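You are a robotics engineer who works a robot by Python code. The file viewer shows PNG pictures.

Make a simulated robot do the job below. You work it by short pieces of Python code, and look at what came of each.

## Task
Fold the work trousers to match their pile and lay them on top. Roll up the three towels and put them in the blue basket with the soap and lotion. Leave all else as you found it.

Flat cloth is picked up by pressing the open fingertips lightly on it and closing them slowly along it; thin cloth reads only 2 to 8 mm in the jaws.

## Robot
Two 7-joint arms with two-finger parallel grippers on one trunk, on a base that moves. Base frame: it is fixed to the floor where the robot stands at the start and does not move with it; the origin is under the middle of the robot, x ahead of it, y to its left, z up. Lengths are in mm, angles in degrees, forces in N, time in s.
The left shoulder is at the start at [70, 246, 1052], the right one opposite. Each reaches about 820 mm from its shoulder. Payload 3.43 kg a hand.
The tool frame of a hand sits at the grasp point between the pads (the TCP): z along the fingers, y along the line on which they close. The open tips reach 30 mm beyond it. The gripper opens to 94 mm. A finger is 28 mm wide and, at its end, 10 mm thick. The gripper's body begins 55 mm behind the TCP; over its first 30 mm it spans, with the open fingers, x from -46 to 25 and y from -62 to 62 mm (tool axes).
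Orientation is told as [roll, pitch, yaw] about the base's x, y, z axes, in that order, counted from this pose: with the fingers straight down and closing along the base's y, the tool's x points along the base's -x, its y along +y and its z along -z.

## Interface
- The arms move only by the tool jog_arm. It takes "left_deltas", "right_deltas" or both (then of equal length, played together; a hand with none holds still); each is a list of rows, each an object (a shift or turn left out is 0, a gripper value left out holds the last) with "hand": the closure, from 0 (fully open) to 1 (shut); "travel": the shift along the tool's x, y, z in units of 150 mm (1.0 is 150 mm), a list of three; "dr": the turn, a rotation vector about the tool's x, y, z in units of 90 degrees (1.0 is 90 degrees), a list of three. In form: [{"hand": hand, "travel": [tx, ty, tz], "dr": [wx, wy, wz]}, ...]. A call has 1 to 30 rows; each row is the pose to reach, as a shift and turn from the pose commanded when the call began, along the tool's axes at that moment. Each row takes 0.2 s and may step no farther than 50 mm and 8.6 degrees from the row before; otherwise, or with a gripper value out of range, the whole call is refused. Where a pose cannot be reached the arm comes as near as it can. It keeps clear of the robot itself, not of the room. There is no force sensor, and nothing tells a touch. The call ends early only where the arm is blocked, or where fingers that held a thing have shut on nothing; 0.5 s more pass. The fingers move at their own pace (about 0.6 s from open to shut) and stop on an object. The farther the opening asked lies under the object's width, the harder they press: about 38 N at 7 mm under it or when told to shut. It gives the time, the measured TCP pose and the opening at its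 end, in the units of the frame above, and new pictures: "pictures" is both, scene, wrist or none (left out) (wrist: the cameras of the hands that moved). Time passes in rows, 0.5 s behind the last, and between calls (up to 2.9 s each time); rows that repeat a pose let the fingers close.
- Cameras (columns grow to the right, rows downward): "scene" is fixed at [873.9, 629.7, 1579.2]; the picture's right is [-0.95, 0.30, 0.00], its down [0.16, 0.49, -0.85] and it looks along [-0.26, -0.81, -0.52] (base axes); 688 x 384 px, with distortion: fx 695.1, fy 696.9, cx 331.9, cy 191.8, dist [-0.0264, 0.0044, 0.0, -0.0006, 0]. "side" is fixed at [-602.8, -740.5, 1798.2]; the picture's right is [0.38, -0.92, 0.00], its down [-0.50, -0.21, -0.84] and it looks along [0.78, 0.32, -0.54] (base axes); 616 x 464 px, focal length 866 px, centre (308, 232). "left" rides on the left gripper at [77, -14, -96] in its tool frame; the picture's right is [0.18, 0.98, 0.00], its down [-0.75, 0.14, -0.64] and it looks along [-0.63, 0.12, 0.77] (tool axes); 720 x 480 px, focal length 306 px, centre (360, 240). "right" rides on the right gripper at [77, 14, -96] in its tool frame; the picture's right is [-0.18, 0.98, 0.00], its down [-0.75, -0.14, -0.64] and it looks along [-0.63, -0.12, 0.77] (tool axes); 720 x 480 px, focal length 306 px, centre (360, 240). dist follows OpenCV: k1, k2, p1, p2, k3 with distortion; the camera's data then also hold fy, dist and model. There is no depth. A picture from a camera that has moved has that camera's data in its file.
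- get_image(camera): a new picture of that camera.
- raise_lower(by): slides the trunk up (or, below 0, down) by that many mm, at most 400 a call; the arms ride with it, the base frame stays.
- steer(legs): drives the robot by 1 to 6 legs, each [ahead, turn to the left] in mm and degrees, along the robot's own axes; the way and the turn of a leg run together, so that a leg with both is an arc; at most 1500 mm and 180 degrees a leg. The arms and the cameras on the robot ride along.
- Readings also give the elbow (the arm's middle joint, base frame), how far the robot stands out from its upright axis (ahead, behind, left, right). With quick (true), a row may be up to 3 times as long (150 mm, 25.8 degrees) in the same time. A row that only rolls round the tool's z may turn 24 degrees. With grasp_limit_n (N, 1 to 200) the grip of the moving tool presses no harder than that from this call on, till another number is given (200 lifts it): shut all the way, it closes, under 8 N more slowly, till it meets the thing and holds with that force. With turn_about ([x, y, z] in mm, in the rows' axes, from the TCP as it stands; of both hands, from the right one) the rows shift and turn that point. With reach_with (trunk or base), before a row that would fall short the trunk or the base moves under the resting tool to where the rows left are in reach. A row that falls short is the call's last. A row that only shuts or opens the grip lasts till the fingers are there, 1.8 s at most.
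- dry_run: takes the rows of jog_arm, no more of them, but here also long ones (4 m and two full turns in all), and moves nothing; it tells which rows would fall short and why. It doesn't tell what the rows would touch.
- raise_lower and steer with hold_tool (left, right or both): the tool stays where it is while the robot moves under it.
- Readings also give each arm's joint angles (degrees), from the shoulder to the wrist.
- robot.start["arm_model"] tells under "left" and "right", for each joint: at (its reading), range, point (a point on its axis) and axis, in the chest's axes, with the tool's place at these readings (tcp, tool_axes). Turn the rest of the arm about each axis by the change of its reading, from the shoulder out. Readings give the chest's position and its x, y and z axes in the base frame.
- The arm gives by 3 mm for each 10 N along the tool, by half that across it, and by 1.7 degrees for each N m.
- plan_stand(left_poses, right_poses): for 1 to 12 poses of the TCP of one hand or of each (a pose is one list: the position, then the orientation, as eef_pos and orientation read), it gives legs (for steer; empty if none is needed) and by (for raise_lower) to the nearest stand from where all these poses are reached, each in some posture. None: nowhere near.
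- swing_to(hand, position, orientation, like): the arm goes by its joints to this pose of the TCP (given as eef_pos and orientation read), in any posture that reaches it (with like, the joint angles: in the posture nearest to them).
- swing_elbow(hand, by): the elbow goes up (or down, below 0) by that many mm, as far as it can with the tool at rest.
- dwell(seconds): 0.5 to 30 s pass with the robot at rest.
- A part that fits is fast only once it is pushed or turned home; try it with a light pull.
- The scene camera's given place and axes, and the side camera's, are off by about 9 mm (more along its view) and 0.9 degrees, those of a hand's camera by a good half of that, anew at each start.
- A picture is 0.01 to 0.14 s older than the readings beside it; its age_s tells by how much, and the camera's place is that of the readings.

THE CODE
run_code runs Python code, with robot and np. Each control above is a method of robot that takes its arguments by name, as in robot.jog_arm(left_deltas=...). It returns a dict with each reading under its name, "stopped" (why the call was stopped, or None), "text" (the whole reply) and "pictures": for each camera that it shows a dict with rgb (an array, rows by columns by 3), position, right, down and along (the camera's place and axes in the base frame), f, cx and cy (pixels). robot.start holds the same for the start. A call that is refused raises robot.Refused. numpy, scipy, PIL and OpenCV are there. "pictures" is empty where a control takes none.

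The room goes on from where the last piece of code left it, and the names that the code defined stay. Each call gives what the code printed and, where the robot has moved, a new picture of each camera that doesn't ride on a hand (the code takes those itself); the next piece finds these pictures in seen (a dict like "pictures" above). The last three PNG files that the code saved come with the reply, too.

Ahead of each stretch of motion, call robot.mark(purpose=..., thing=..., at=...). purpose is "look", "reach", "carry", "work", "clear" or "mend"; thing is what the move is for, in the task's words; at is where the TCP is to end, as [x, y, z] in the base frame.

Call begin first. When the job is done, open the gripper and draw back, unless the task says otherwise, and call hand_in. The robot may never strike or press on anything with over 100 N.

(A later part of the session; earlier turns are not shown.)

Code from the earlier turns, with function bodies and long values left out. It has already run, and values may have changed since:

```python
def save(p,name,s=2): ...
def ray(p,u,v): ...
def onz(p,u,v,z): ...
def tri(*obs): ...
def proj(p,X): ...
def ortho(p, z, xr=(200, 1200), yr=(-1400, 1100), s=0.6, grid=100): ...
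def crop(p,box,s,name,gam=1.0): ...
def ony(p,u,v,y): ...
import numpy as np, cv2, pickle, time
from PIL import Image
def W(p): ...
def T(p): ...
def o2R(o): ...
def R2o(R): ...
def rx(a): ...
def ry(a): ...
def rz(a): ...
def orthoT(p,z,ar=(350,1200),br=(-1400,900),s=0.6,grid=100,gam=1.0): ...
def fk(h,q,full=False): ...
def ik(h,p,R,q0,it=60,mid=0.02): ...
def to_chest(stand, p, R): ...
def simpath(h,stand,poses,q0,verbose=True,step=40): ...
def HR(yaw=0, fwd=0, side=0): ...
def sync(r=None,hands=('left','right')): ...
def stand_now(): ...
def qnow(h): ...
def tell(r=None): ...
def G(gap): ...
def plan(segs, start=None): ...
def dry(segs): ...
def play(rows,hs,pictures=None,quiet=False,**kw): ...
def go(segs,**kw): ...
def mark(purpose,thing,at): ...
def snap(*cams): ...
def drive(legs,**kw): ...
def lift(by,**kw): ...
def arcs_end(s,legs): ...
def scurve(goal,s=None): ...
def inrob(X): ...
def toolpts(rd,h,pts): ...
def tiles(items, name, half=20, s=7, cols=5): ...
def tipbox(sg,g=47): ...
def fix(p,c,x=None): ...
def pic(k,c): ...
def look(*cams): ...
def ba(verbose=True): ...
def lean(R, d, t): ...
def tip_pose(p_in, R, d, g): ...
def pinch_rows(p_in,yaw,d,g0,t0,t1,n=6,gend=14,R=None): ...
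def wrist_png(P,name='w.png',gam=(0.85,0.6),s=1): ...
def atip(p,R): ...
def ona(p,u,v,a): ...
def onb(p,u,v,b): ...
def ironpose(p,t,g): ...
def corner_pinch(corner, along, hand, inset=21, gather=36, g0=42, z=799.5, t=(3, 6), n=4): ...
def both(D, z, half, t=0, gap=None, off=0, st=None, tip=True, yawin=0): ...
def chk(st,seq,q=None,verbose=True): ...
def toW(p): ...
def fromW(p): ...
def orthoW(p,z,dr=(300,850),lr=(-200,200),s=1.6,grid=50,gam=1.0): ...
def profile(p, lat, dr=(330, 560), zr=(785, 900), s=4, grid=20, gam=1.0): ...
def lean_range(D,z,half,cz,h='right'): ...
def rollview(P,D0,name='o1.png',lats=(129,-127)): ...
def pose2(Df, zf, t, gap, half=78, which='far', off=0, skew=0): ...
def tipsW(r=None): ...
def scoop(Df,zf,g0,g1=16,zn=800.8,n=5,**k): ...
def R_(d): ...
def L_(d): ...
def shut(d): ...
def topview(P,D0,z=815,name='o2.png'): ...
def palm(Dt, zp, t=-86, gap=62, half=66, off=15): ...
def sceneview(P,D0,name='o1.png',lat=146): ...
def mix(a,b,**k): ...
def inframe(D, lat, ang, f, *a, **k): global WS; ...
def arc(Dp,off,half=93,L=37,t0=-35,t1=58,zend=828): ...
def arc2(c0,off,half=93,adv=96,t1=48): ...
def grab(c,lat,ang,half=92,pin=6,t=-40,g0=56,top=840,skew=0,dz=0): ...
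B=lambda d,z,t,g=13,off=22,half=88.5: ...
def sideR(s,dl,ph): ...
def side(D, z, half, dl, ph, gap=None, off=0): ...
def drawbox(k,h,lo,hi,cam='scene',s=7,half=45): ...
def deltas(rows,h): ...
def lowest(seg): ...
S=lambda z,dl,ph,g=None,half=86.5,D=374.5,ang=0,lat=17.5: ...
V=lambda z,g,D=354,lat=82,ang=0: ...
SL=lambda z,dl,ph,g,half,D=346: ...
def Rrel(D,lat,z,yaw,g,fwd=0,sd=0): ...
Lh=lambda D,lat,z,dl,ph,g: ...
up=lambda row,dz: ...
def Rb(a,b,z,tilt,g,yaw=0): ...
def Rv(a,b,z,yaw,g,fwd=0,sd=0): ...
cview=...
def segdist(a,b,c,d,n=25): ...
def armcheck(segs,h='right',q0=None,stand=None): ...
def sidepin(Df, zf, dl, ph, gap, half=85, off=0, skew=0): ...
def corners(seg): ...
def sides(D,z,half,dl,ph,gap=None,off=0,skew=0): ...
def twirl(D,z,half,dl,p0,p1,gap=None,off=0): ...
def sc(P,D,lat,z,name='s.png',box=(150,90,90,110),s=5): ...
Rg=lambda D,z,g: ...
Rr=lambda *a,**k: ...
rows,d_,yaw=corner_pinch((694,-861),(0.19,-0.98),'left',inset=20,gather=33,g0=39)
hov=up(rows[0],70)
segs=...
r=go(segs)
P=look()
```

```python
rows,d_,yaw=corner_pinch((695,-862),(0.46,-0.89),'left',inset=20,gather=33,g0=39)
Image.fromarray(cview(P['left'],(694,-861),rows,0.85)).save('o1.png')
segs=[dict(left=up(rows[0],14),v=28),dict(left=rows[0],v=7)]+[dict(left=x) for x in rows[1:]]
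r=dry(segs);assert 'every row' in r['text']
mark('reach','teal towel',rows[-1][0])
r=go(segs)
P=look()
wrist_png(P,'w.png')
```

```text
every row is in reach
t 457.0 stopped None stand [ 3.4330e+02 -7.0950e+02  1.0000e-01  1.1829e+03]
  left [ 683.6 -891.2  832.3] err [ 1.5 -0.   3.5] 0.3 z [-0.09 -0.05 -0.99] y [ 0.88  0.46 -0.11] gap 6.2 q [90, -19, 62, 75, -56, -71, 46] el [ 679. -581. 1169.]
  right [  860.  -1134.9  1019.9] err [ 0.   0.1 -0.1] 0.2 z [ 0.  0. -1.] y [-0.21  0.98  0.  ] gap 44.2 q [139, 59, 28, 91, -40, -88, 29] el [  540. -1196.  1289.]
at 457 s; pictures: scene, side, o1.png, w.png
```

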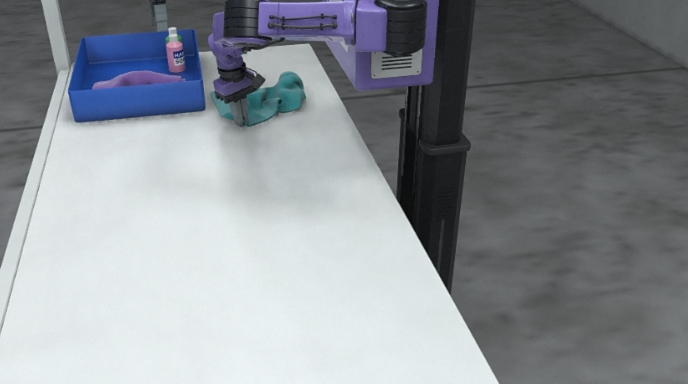

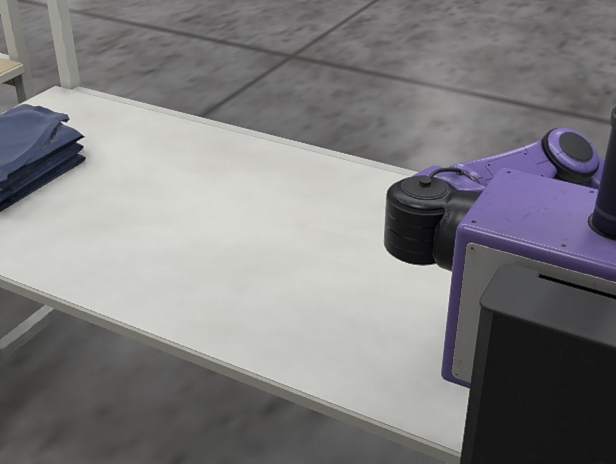

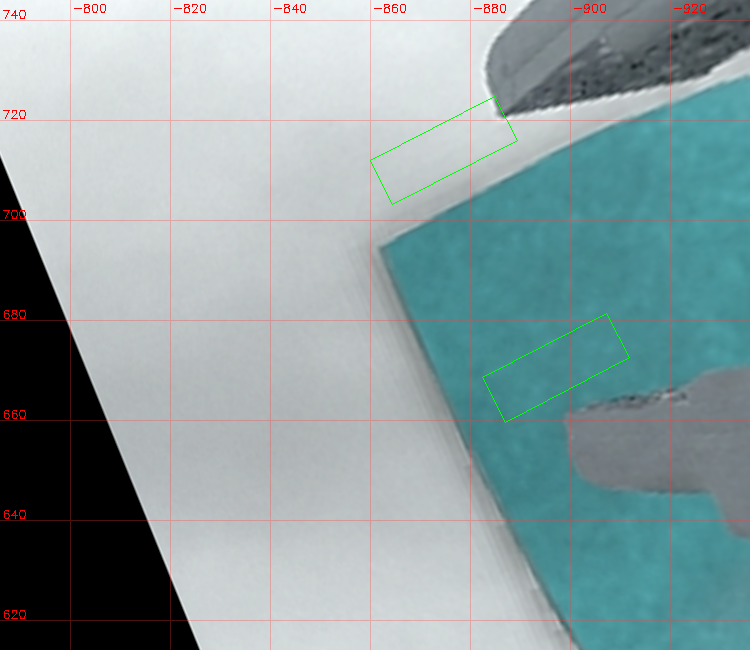

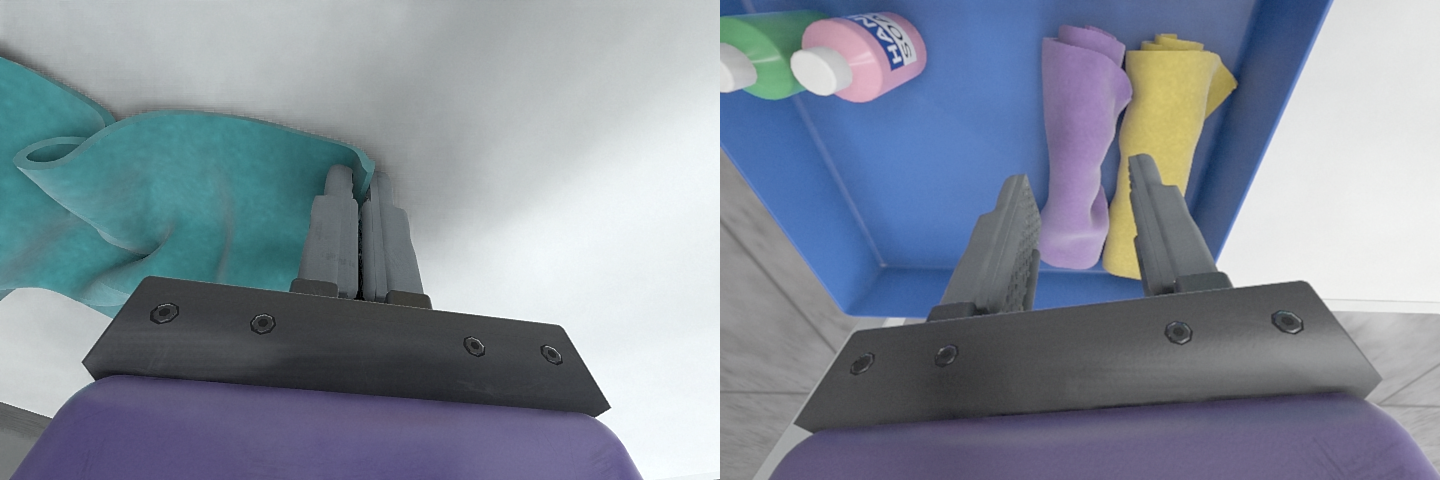

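```python
Lp=lambda a,b,z,yaw:(np.array([a,b,z+30.]),HR(yaw),0)
segs=[dict(left=Lp(676,-872,811,-66),right=Rv(850,-1130,990,20,42),v=20),dict(left=Lp(645,-770,813,-72),right=Rv(790,-1050,965,50,39),v=32),dict(left=Lp(625,-660,813,-72),right=Rv(720,-950,905,90,39),v=32)]
r=dry(segs);assert 'every row' in r['text']
mark('work','teal towel',segs[-1]['left'][0])
r=go(segs)
P=look()
wrist_png(P,'w.png')
Image.fromarray(orthoT(P['right'],804,ar=(560,820),br=(-1020,-640),s=2.5,grid=20,gam=.7)).save('o2.png')
Image.fromarray(orthoT(P['scene'],804,ar=(420,850),br=(-1200,-560),s=1.6,grid=50)).save('o1.png')
```

```text
every row is in reach
t 459.8 stopped None stand [ 3.4380e+02 -7.1010e+02  1.0000e-01  1.1816e+03]
  left [ 624.8 -660.2  843.2] err [-0.2 -0.2  0.2] 0.4 z [ 0.  0. -1.] y [0.95 0.32 0.  ] gap 4.5 q [106, 16, 49, 129, -85, -61, 56] el [ 692. -407. 1242.]
  right [ 719.9 -950.3  934.7] err [-0.1 -0.3 -0.3] 0.1 z [ 0.  0. -1.] y [-1. -0.  0.] gap 38.1 q [131, 61, 36, 132, -66, -77, -7] el [  547. -1201.  1264.]
at 460 s; pictures: scene, side, w.png, o2.png, o1.png
```

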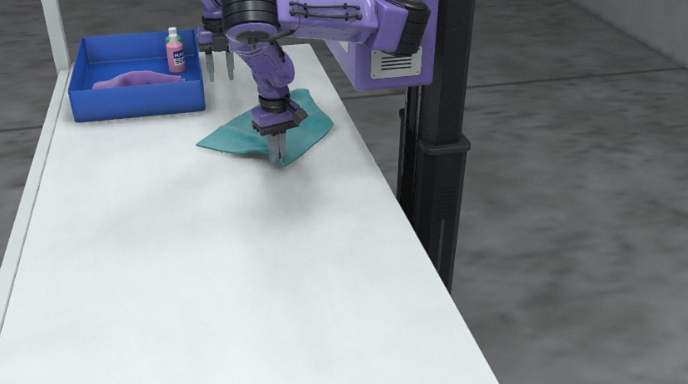

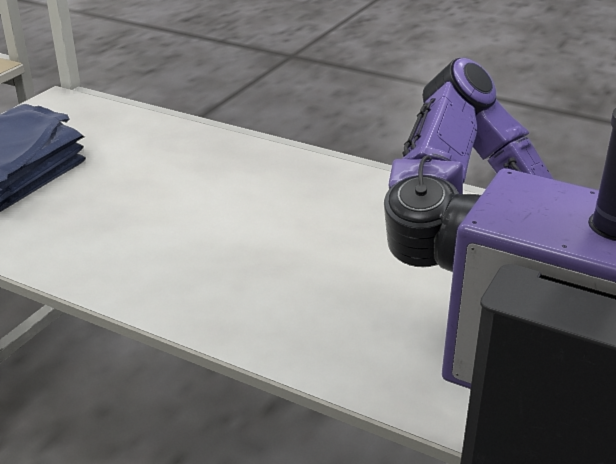

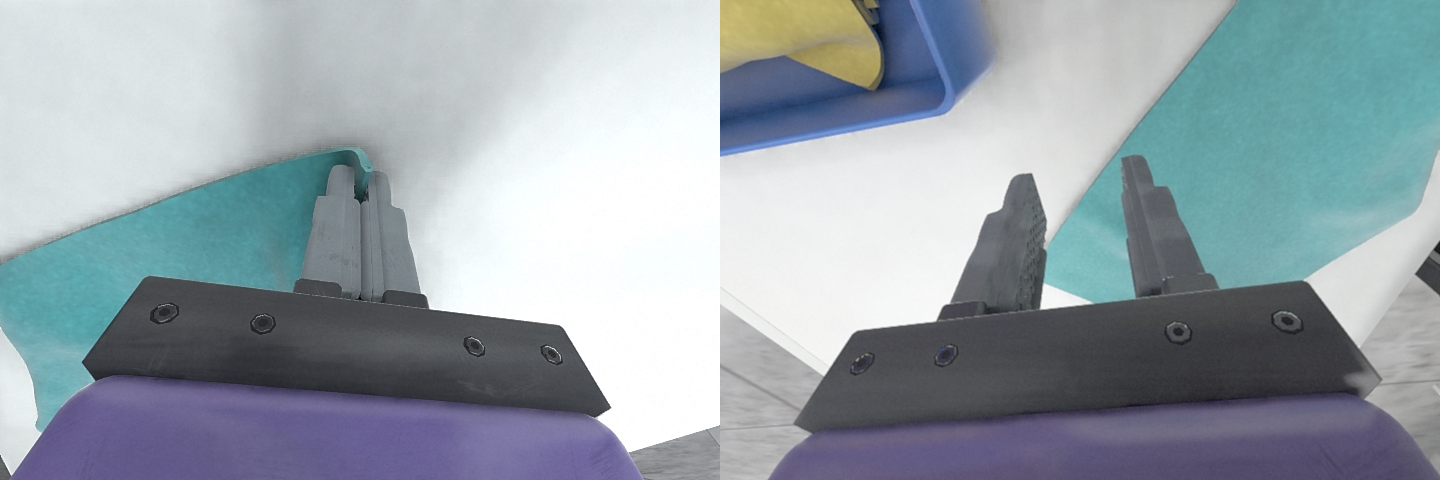

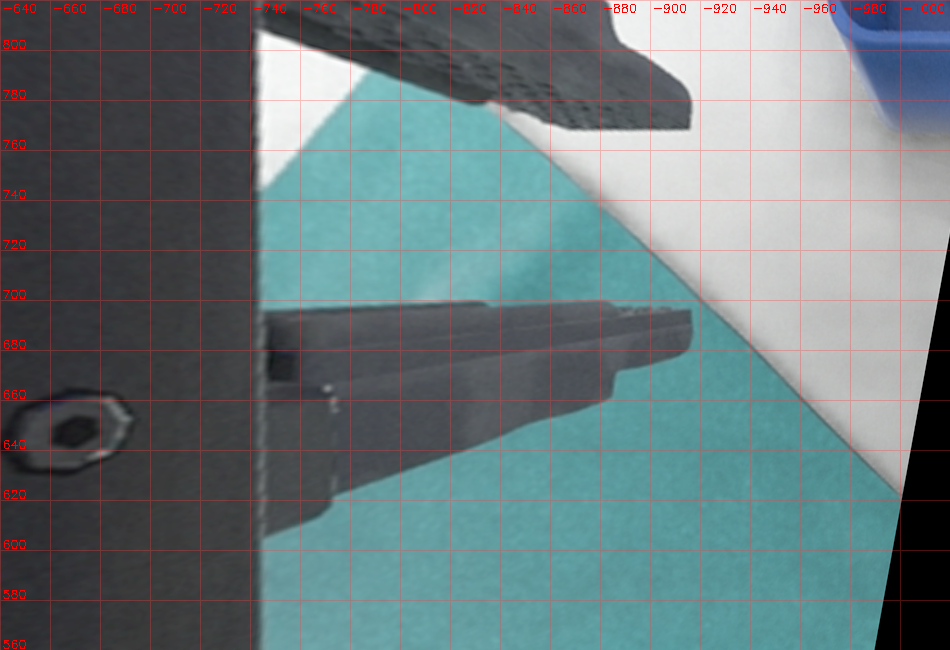

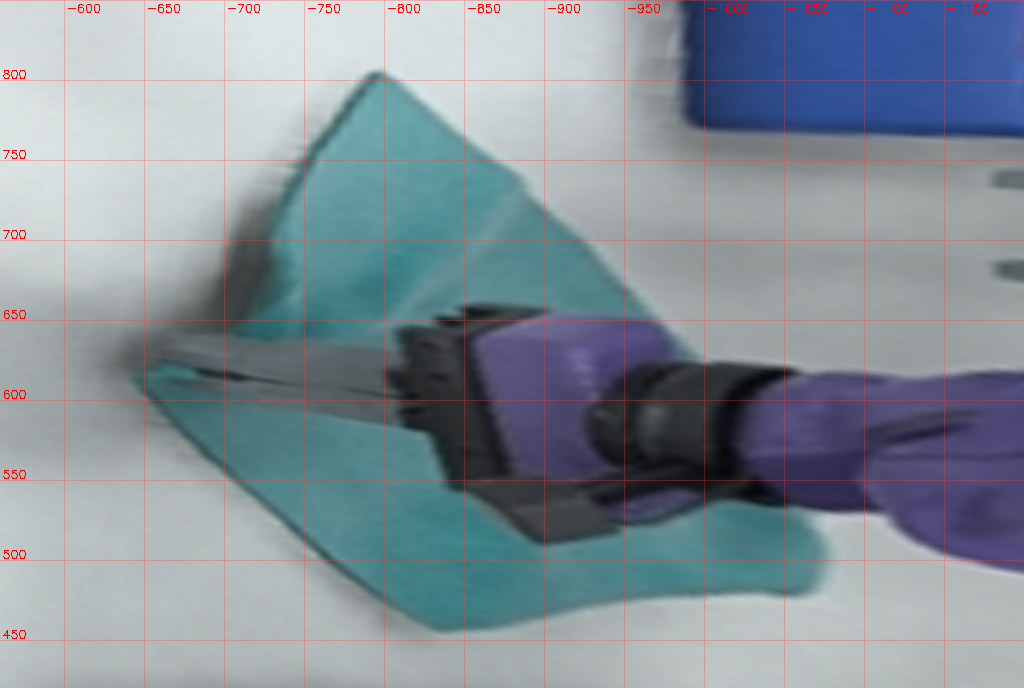

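```python
cr=(807,-802)
rows,d_,yaw=corner_pinch(cr,(-0.73,0.68),'right',inset=20,gather=33,g0=39)
print(yaw,d_)
hov=up(rows[0],58)
segs=[dict(right=hov,v=35)]
r=dry(segs+[dict(right=rows[0]),dict(right=rows[-1])]);assert 'every row' in r['text']
mark('reach','teal towel',rows[-1][0])
r=go(segs)
P=look()
wrist_png(P,'w.png')
Image.fromarray(cview(P['right'],cr,rows,0.7)).save('o1.png')
```

```text
137.0309142368531 [0.68160366 0.73172157]
every row is in reach
t 461.5 stopped None stand [ 3.4420e+02 -7.0930e+02  1.0000e-01  1.1823e+03]
  left [ 625.2 -660.   842.8] err [ 0.2  0.  -0.2] 0.4 z [ 0.  0. -1.] y [0.95 0.32 0.  ] gap 4.5 q [106, 16, 49, 129, -85, -61, 56] el [ 692. -407. 1242.]
  right [ 783.8 -796.4  885.9] err [-0.4  0.7 -0.5] 0.4 z [-0.04 -0.04 -1.  ] y [-0.68 -0.73  0.06] gap 38.1 q [106, 26, 55, 106, -60, -74, -44] el [  680. -1061.  1240.]
at 462 s; pictures: scene, side, w.png, o1.png
```

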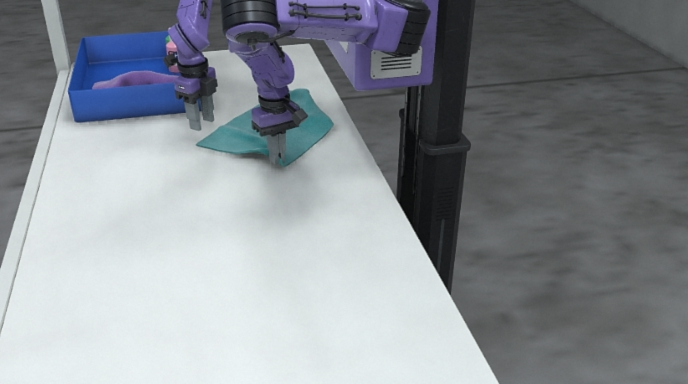

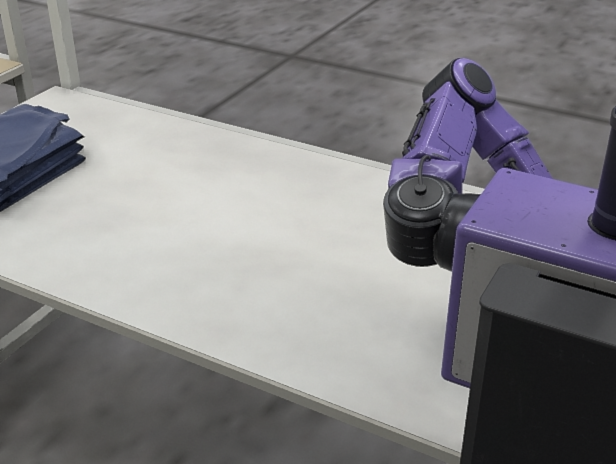

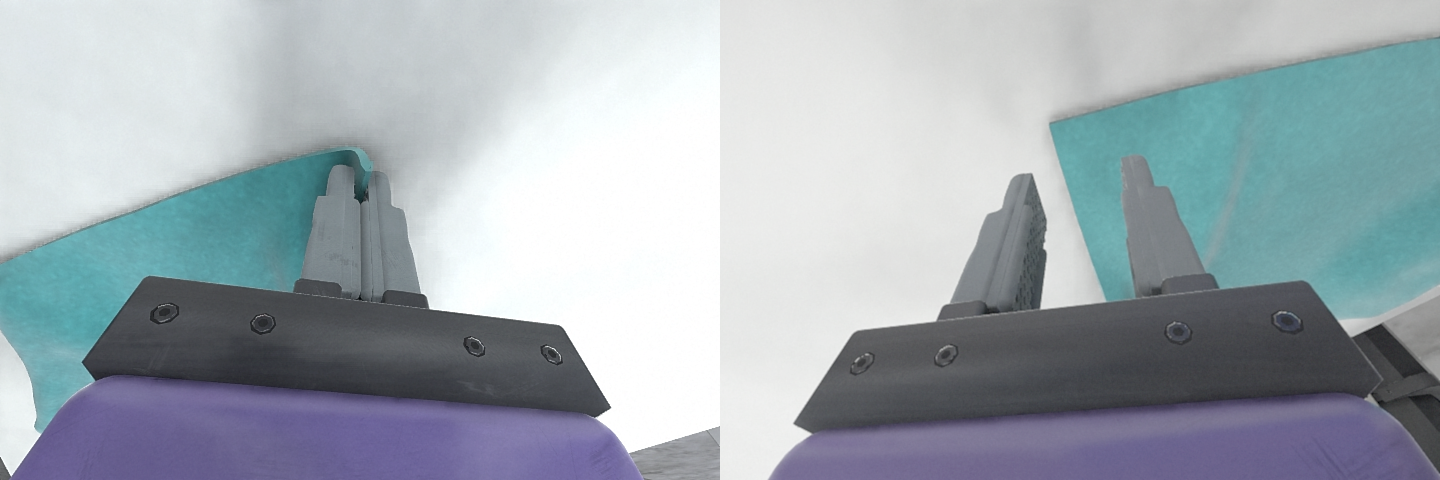

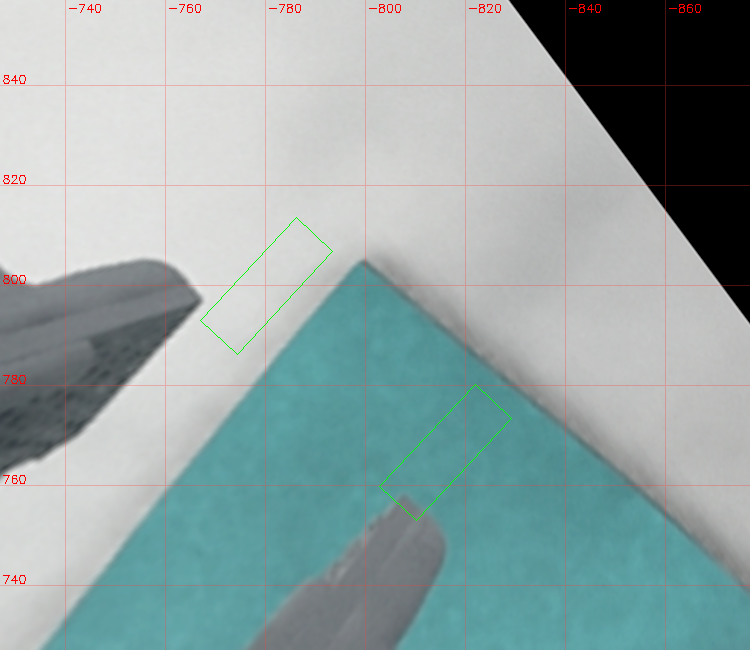

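```python
cr=(805,-799.5)
rows,d_,yaw=corner_pinch(cr,(-0.76,0.65),'right',inset=20,gather=33,g0=39)
segs=[dict(right=up(rows[0],14),v=24),dict(right=rows[0],v=7)]+[dict(right=x) for x in rows[1:]]
r=go(segs)
P=look()
wrist_png(P,'w.png')
WS=(338.,-610.,0.)
def pairat(a,b,ang,z,half,t): return inframe(a-WS[0],b-WS[1],ang,both,0,z,half,t,0)
lift_=[dict(pairat(715,-715,42,850,100,-2),v=22),dict(pairat(750,-685,35,920,102,-8),v=38),dict(pairat(820,-640,20,1040,104,-22),v=42),dict(pairat(920,-615,7,1170,105,-42),v=42),dict(pairat(1038,-610,0,1255,106,-55),v=35)]
print([ (s['left'][0].round(0),s['right'][0].round(0)) for s in lift_[:1]])
r=dry(lift_)
```

```text
t 464.2 stopped None stand [ 3.4290e+02 -7.0930e+02  1.0000e-01  1.1827e+03]
  left [ 624.2 -660.1  843.1] err [-0.8 -0.1  0.1] 0.4 z [ 0.  0. -1.] y [0.95 0.32 0.  ] gap 4.5 q [106, 16, 49, 129, -85, -61, 56] el [ 692. -407. 1242.]
  right [ 774.2 -804.1  832.5] err [0.6 1.3 3.7] 0.3 z [-0.06 -0.08 -1.  ] y [-0.65 -0.76  0.1 ] gap 4.3 q [100, 23, 52, 102, -65, -71, -46] el [  688. -1049.  1212.]
[(array([ 647., -641.,  880.]), array([ 781., -790.,  880.]))]
every row is in reach
at 464 s; pictures: scene, side, w.png
```

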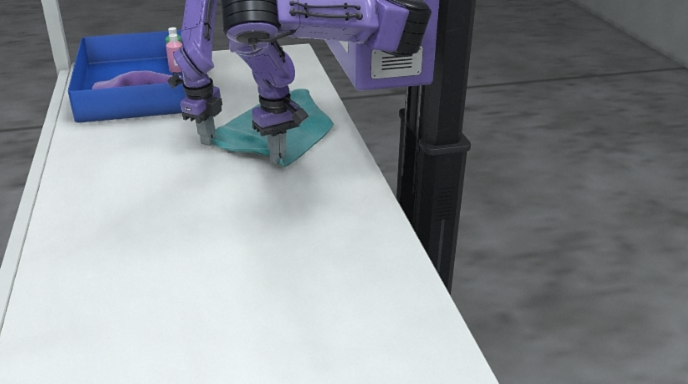

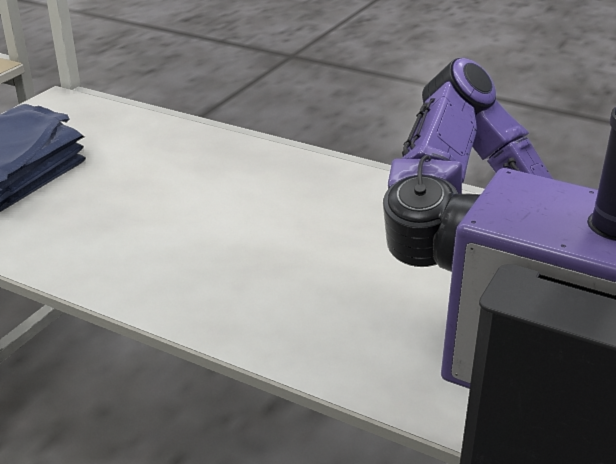

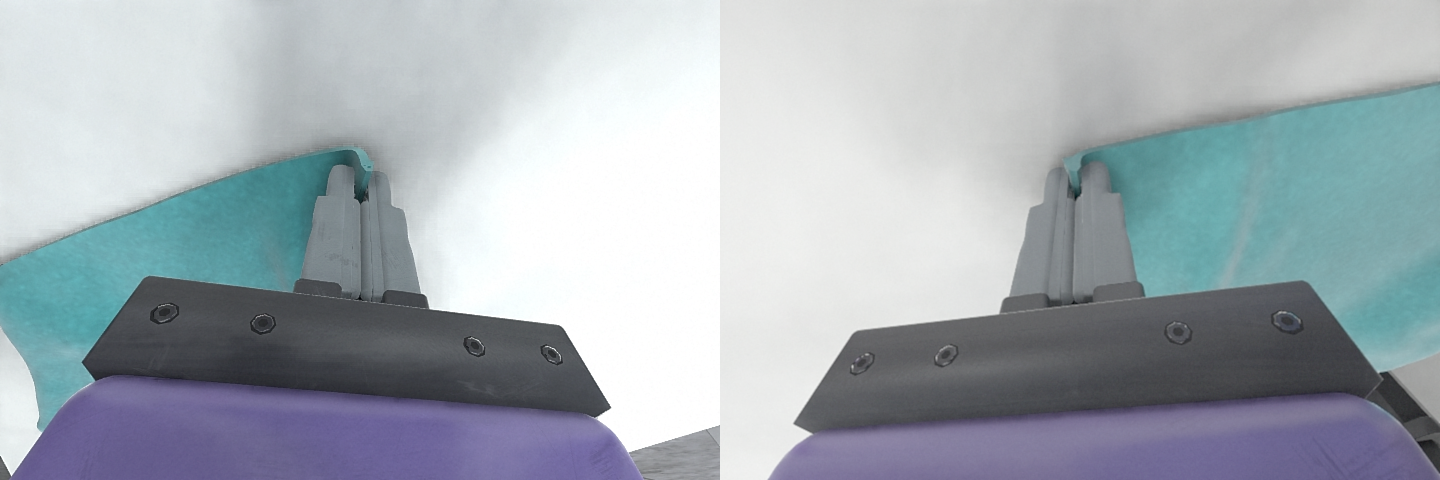

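```python
mark('work','teal towel',lift_[-1]['right'][0])
r=go(lift_)
P=look()
wrist_png(P,'w.png')
Image.fromarray(P['scene']['rgb']).resize((1376,768),Image.BICUBIC).save('s.png')
```

```text
t 468.9 stopped None stand [ 3.4350e+02 -7.0980e+02  1.0000e-01  1.1828e+03]
  left [1012.9 -504.1 1272.5] err [-0.5 -0.1  0.3] 0.1 z [ 0.82  0.   -0.58] y [ 0.58 -0.    0.82] gap 4.3 q [132, 40, 66, 89, -82, -68, -18] el [ 598. -297. 1333.]
  right [1013.  -715.9 1272.2] err [-0.4  0.1 -0. ] 0.1 z [ 0.82  0.   -0.58] y [-0.58  0.   -0.82] gap 4.2 q [133, 8, 63, 71, -74, -69, -3] el [ 637. -969. 1370.]
at 469 s; pictures: scene, side, w.png, s.png
```

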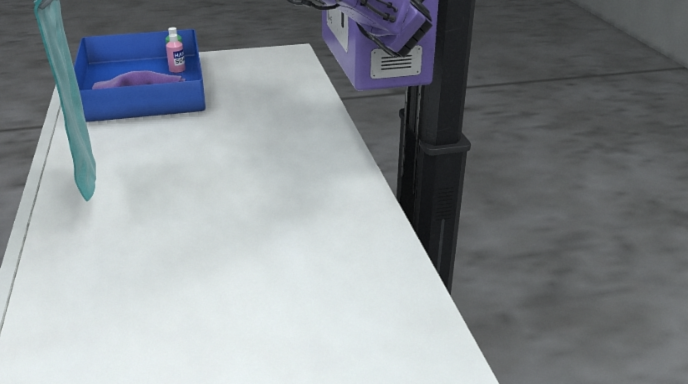

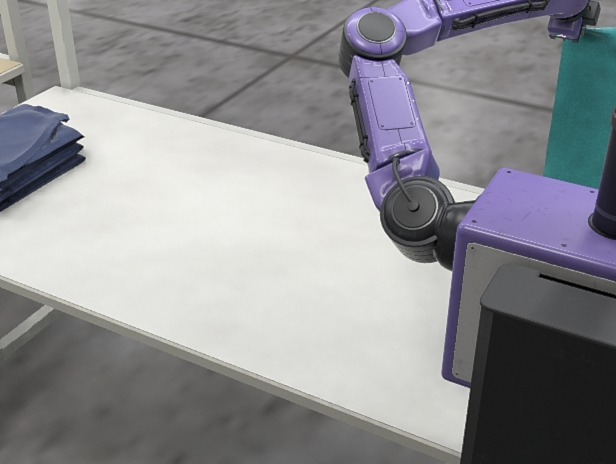

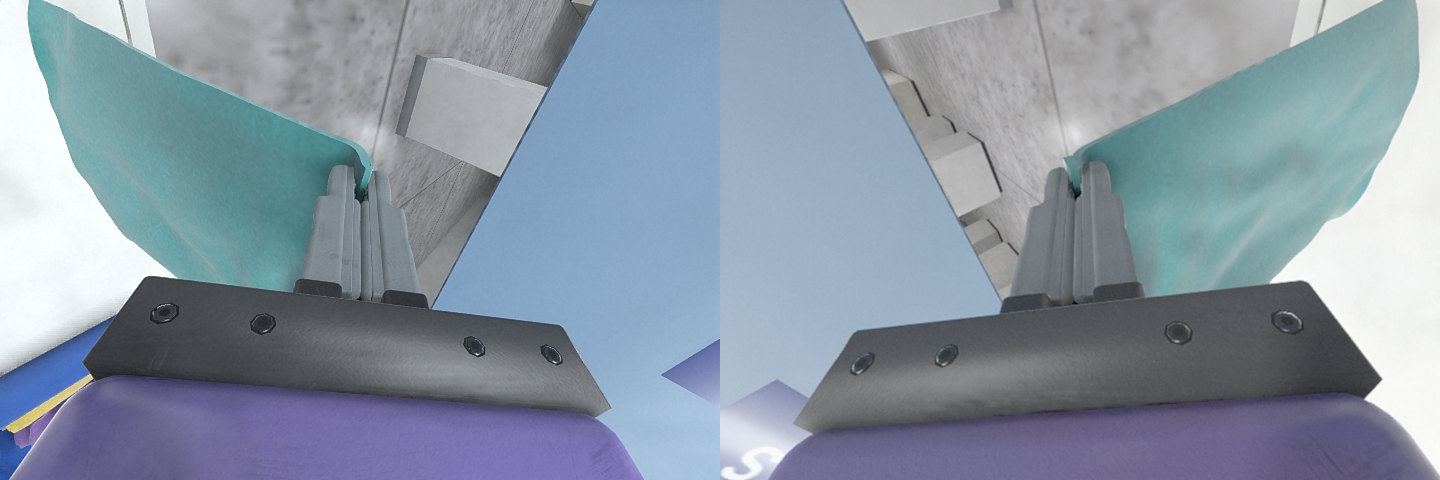

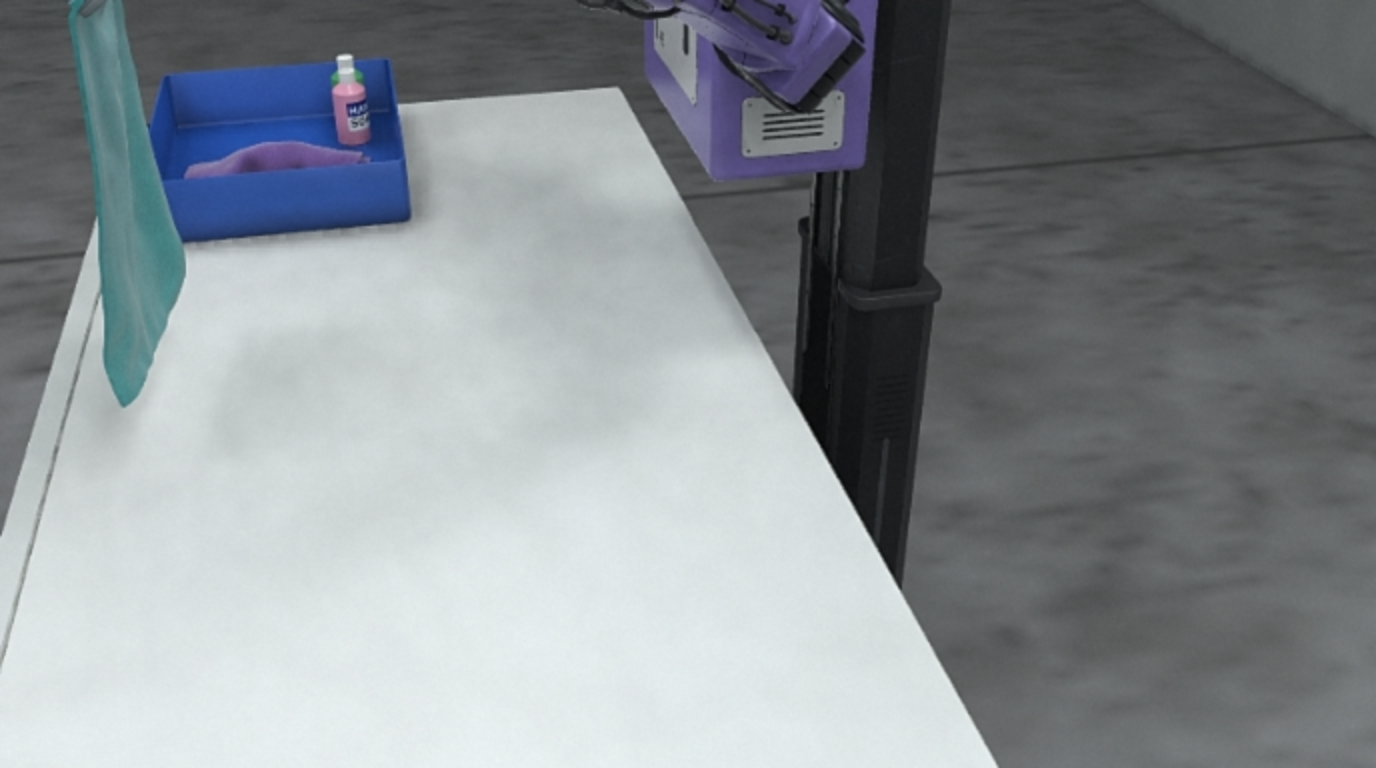

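```python
segs=[dict(both(770,1208,107,-58,0),v=30),dict(both(766,1182,107,-57,0),v=20),dict(both(733,1150,107,-53,0),v=35),dict(both(600,1025,107,-40,0),v=40),dict(both(470,905,107,-24,0),v=40),dict(both(385,830,107,-10,0),v=35),dict(both(328,828,107,-3,0),v=25)]
r=dry(segs+[both(339,841,107,15),both(361,841,107,42),both(379,823,107,63),both(398,821,107,58),both(386,826,103,62),both(418,824,103,60)]);assert 'every row' in r['text']
mark('work','teal towel',segs[-1]['right'][0])
r=go(segs)
P=look()
Image.fromarray(orthoW(P['scene'],803,dr=(250,850),lr=(-300,300),s=1.5)).save('o2.png')
rollview(P,340,lats=(127,-128))
```

```text
right hand would fall short: row 13 (row 13: joint 6 at its end (1 is at the shoulder); short by 11.0 mm and 0.0 degrees; the last pose is in reach with the trunk moved by -50.0 mm; with reach_with the robot looks for a place from which the rows are in reach)
Traceback (most recent call last):
  File "code176", line 2, in <module>
    r=dry(segs+[both(339,841,107,15),both(361,841,107,42),both(379,823,107,63),both(398,821,107,58),both(386,826,103,62),both(418,824,103,60)]);assert 'every row' in r['text']
                                                                                                                                                       ^^^^^^^^^^^^^^^^^^^^^^^^
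AssertionError
at 472 s; pictures: scene, side
```

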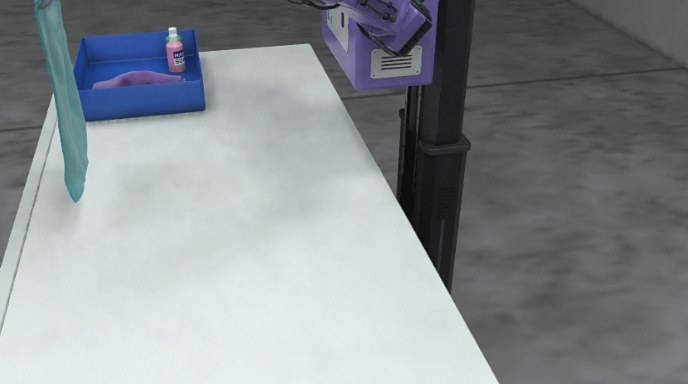

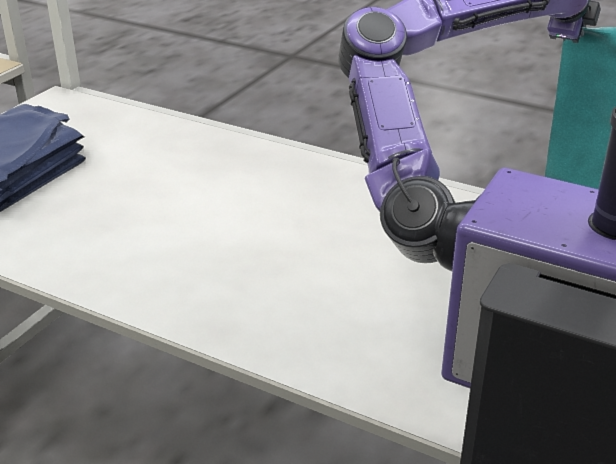

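```python
def drape(): return [dict(both(780,1208,107,-58,0),v=30),dict(both(772,1182,107,-57,0),v=20),dict(both(735,1150,107,-53,0),v=35),dict(both(600,1025,107,-40,0),v=40),dict(both(470,905,107,-24,0),v=40),dict(both(385,830,107,-10,0),v=35),dict(both(328,828,107,-3,0),v=25)]
for w in[(322.,-625.,0.),(315.,-620.,0.),(325.,-630.,0.)]:
    WS=w;print(w)
    r=dry(drape()+[both(339,841,107,15),both(361,841,107,42),both(379,823,107,63),both(398,821,107,58),both(386,826,103,62),both(422,824,103,60),pose2(445,823,54,22,half=103),pose2(470,832,40,33,half=103)])
```

```text
(322.0, -625.0, 0.0)
every row is in reach
(315.0, -620.0, 0.0)
every row is in reach
(325.0, -630.0, 0.0)
every row is in reach
at 474 s; pictures: scene, side
```

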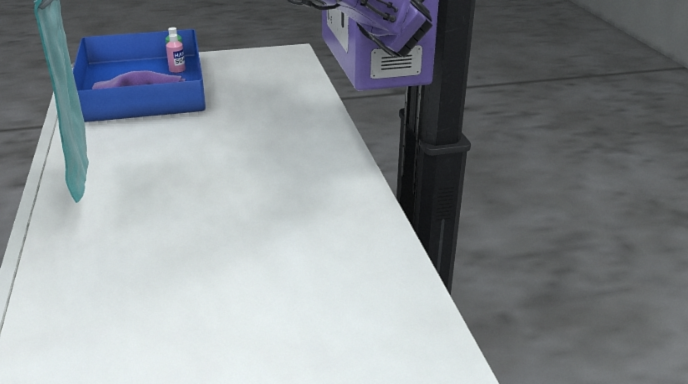

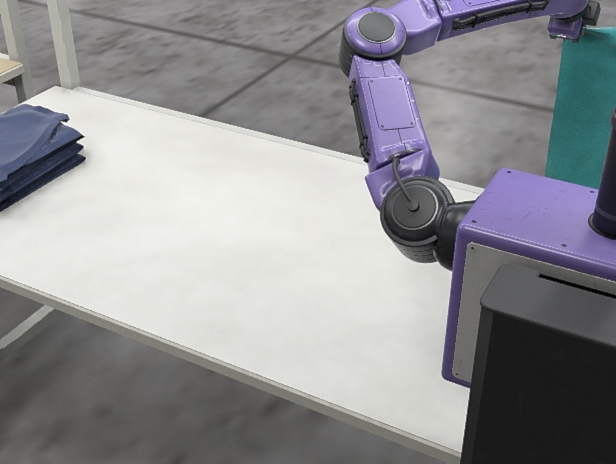

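```python
WS=(318.,-625.,0.)
segs=drape()
mark('work','teal towel',segs[-1]['right'][0])
r=go(segs)
P=look()
Image.fromarray(orthoW(P['scene'],803,dr=(250,850),lr=(-300,300),s=1.5)).save('o2.png')
rollview(P,340,lats=(127,-128))
```

```text
t 479.2 stopped None stand [ 3.435e+02 -7.094e+02  1.000e-01  1.183e+03]
  left [ 644.2 -517.8  857.8] err [-0.3  0.2 -0.2] 0.3 z [ 0.06  0.   -1.  ] y [1.   0.   0.06] gap 4.3 q [111, 55, 38, 142, -96, -70, 18] el [ 591. -238. 1226.]
  right [ 644.3 -731.5  858.2] err [-0.1  0.5  0.2] 0.3 z [ 0.06  0.   -1.  ] y [-1.    0.   -0.06] gap 4.2 q [112, 9, 50, 125, -81, -57, 38] el [ 691. -976. 1272.]
at 480 s; pictures: scene, side, o2.png, o1.png
```

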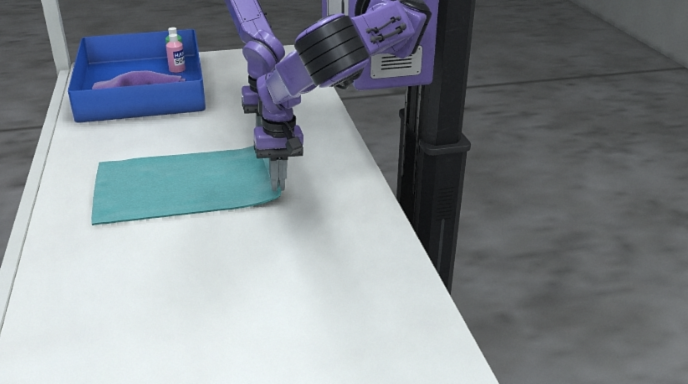

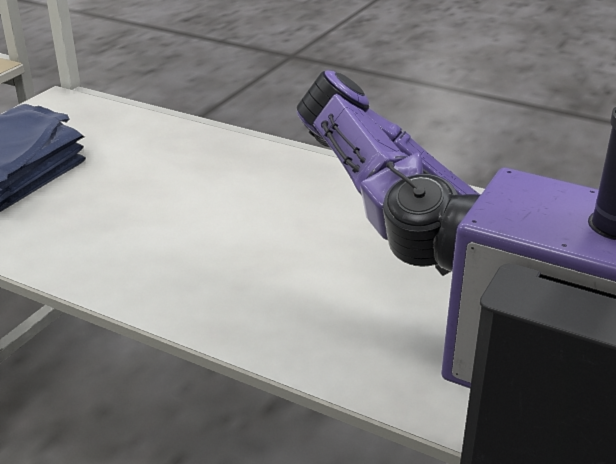

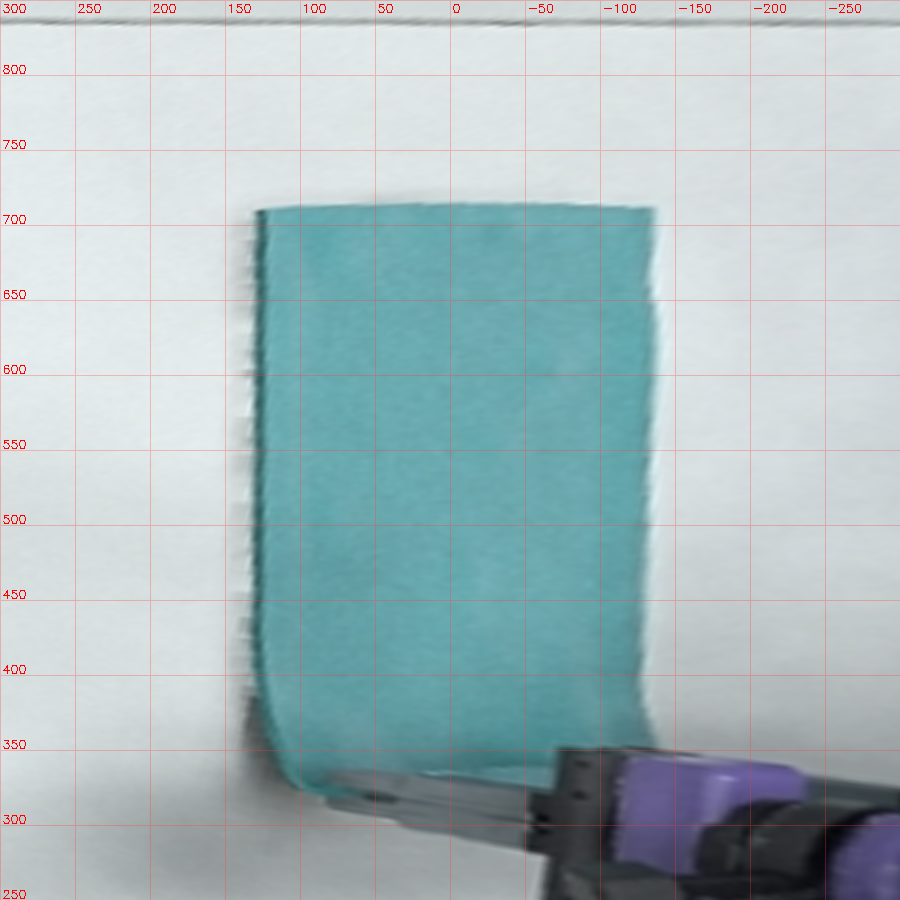

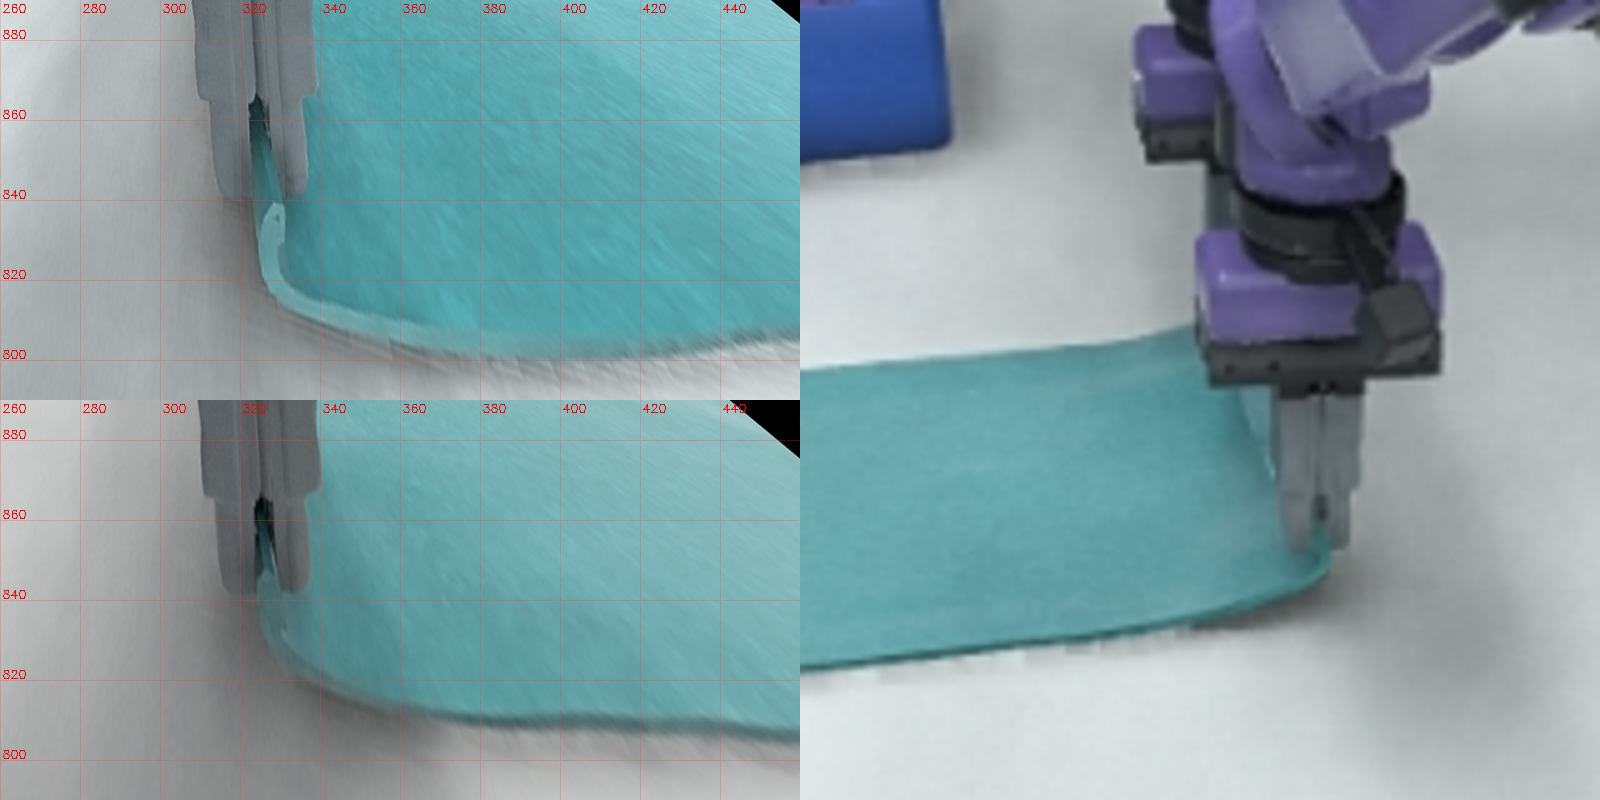

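```python
E2=396;k=dict(half=107)
segs=[dict(both(339,841,107,15,0),v=25),dict(both(361,841,107,42,0),v=25),dict(both(379,823,107,63,0),v=20),dict(both(E2,821,107,58,0),v=10),
      dict(pose2(E2+3,821.5,57,15,**k),n=2),dict(pose2(E2+15,823,54,22,**k),v=12),dict(pose2(E2+31,825,48,26,**k),v=16),dict(pose2(E2+41,832,40,30,**k),v=20),
      dict(pose2(E2+41,846,24,40,half=105),v=25),dict(pose2(E2+22,854,6,46,half=104),v=25),dict(pose2(E2-5,843,-5,50,half=103),v=25)]
r=dry(segs);assert 'every row' in r['text']
mark('work','teal towel',segs[-1]['right'][0])
r=go(segs)
P=look()
rollview(P,380,lats=(128,-127))
topview(P,380,z=808)
tipsW()
```

```text
every row is in reach
t 485.6 stopped None stand [ 3.4350e+02 -7.0960e+02  1.0000e-01  1.1839e+03]
  left [ 681.2 -522.   870.8] err [-0.3  0.   0.1] 0.4 z [ 0.09 -0.   -1.  ] y [1.   0.01 0.09] gap 50.9 q [116, 50, 37, 137, -91, -66, 15] el [ 602. -251. 1250.]
  right [ 680.8 -727.5  870.7] err [-0.7  0.5 -0. ] 0.2 z [ 0.09  0.   -1.  ] y [-1.    0.   -0.09] gap 50.6 q [116, 6, 48, 121, -76, -53, 31] el [ 683. -967. 1295.]
left [[340.6, 102.8, 838.6], [391.3, 103.1, 843.2]] gap 50.9
right [[390.6, -102.6, 843.1], [340.2, -102.4, 838.6]] gap 50.6
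at 486 s; pictures: scene, side, o1.png, o2.png
```

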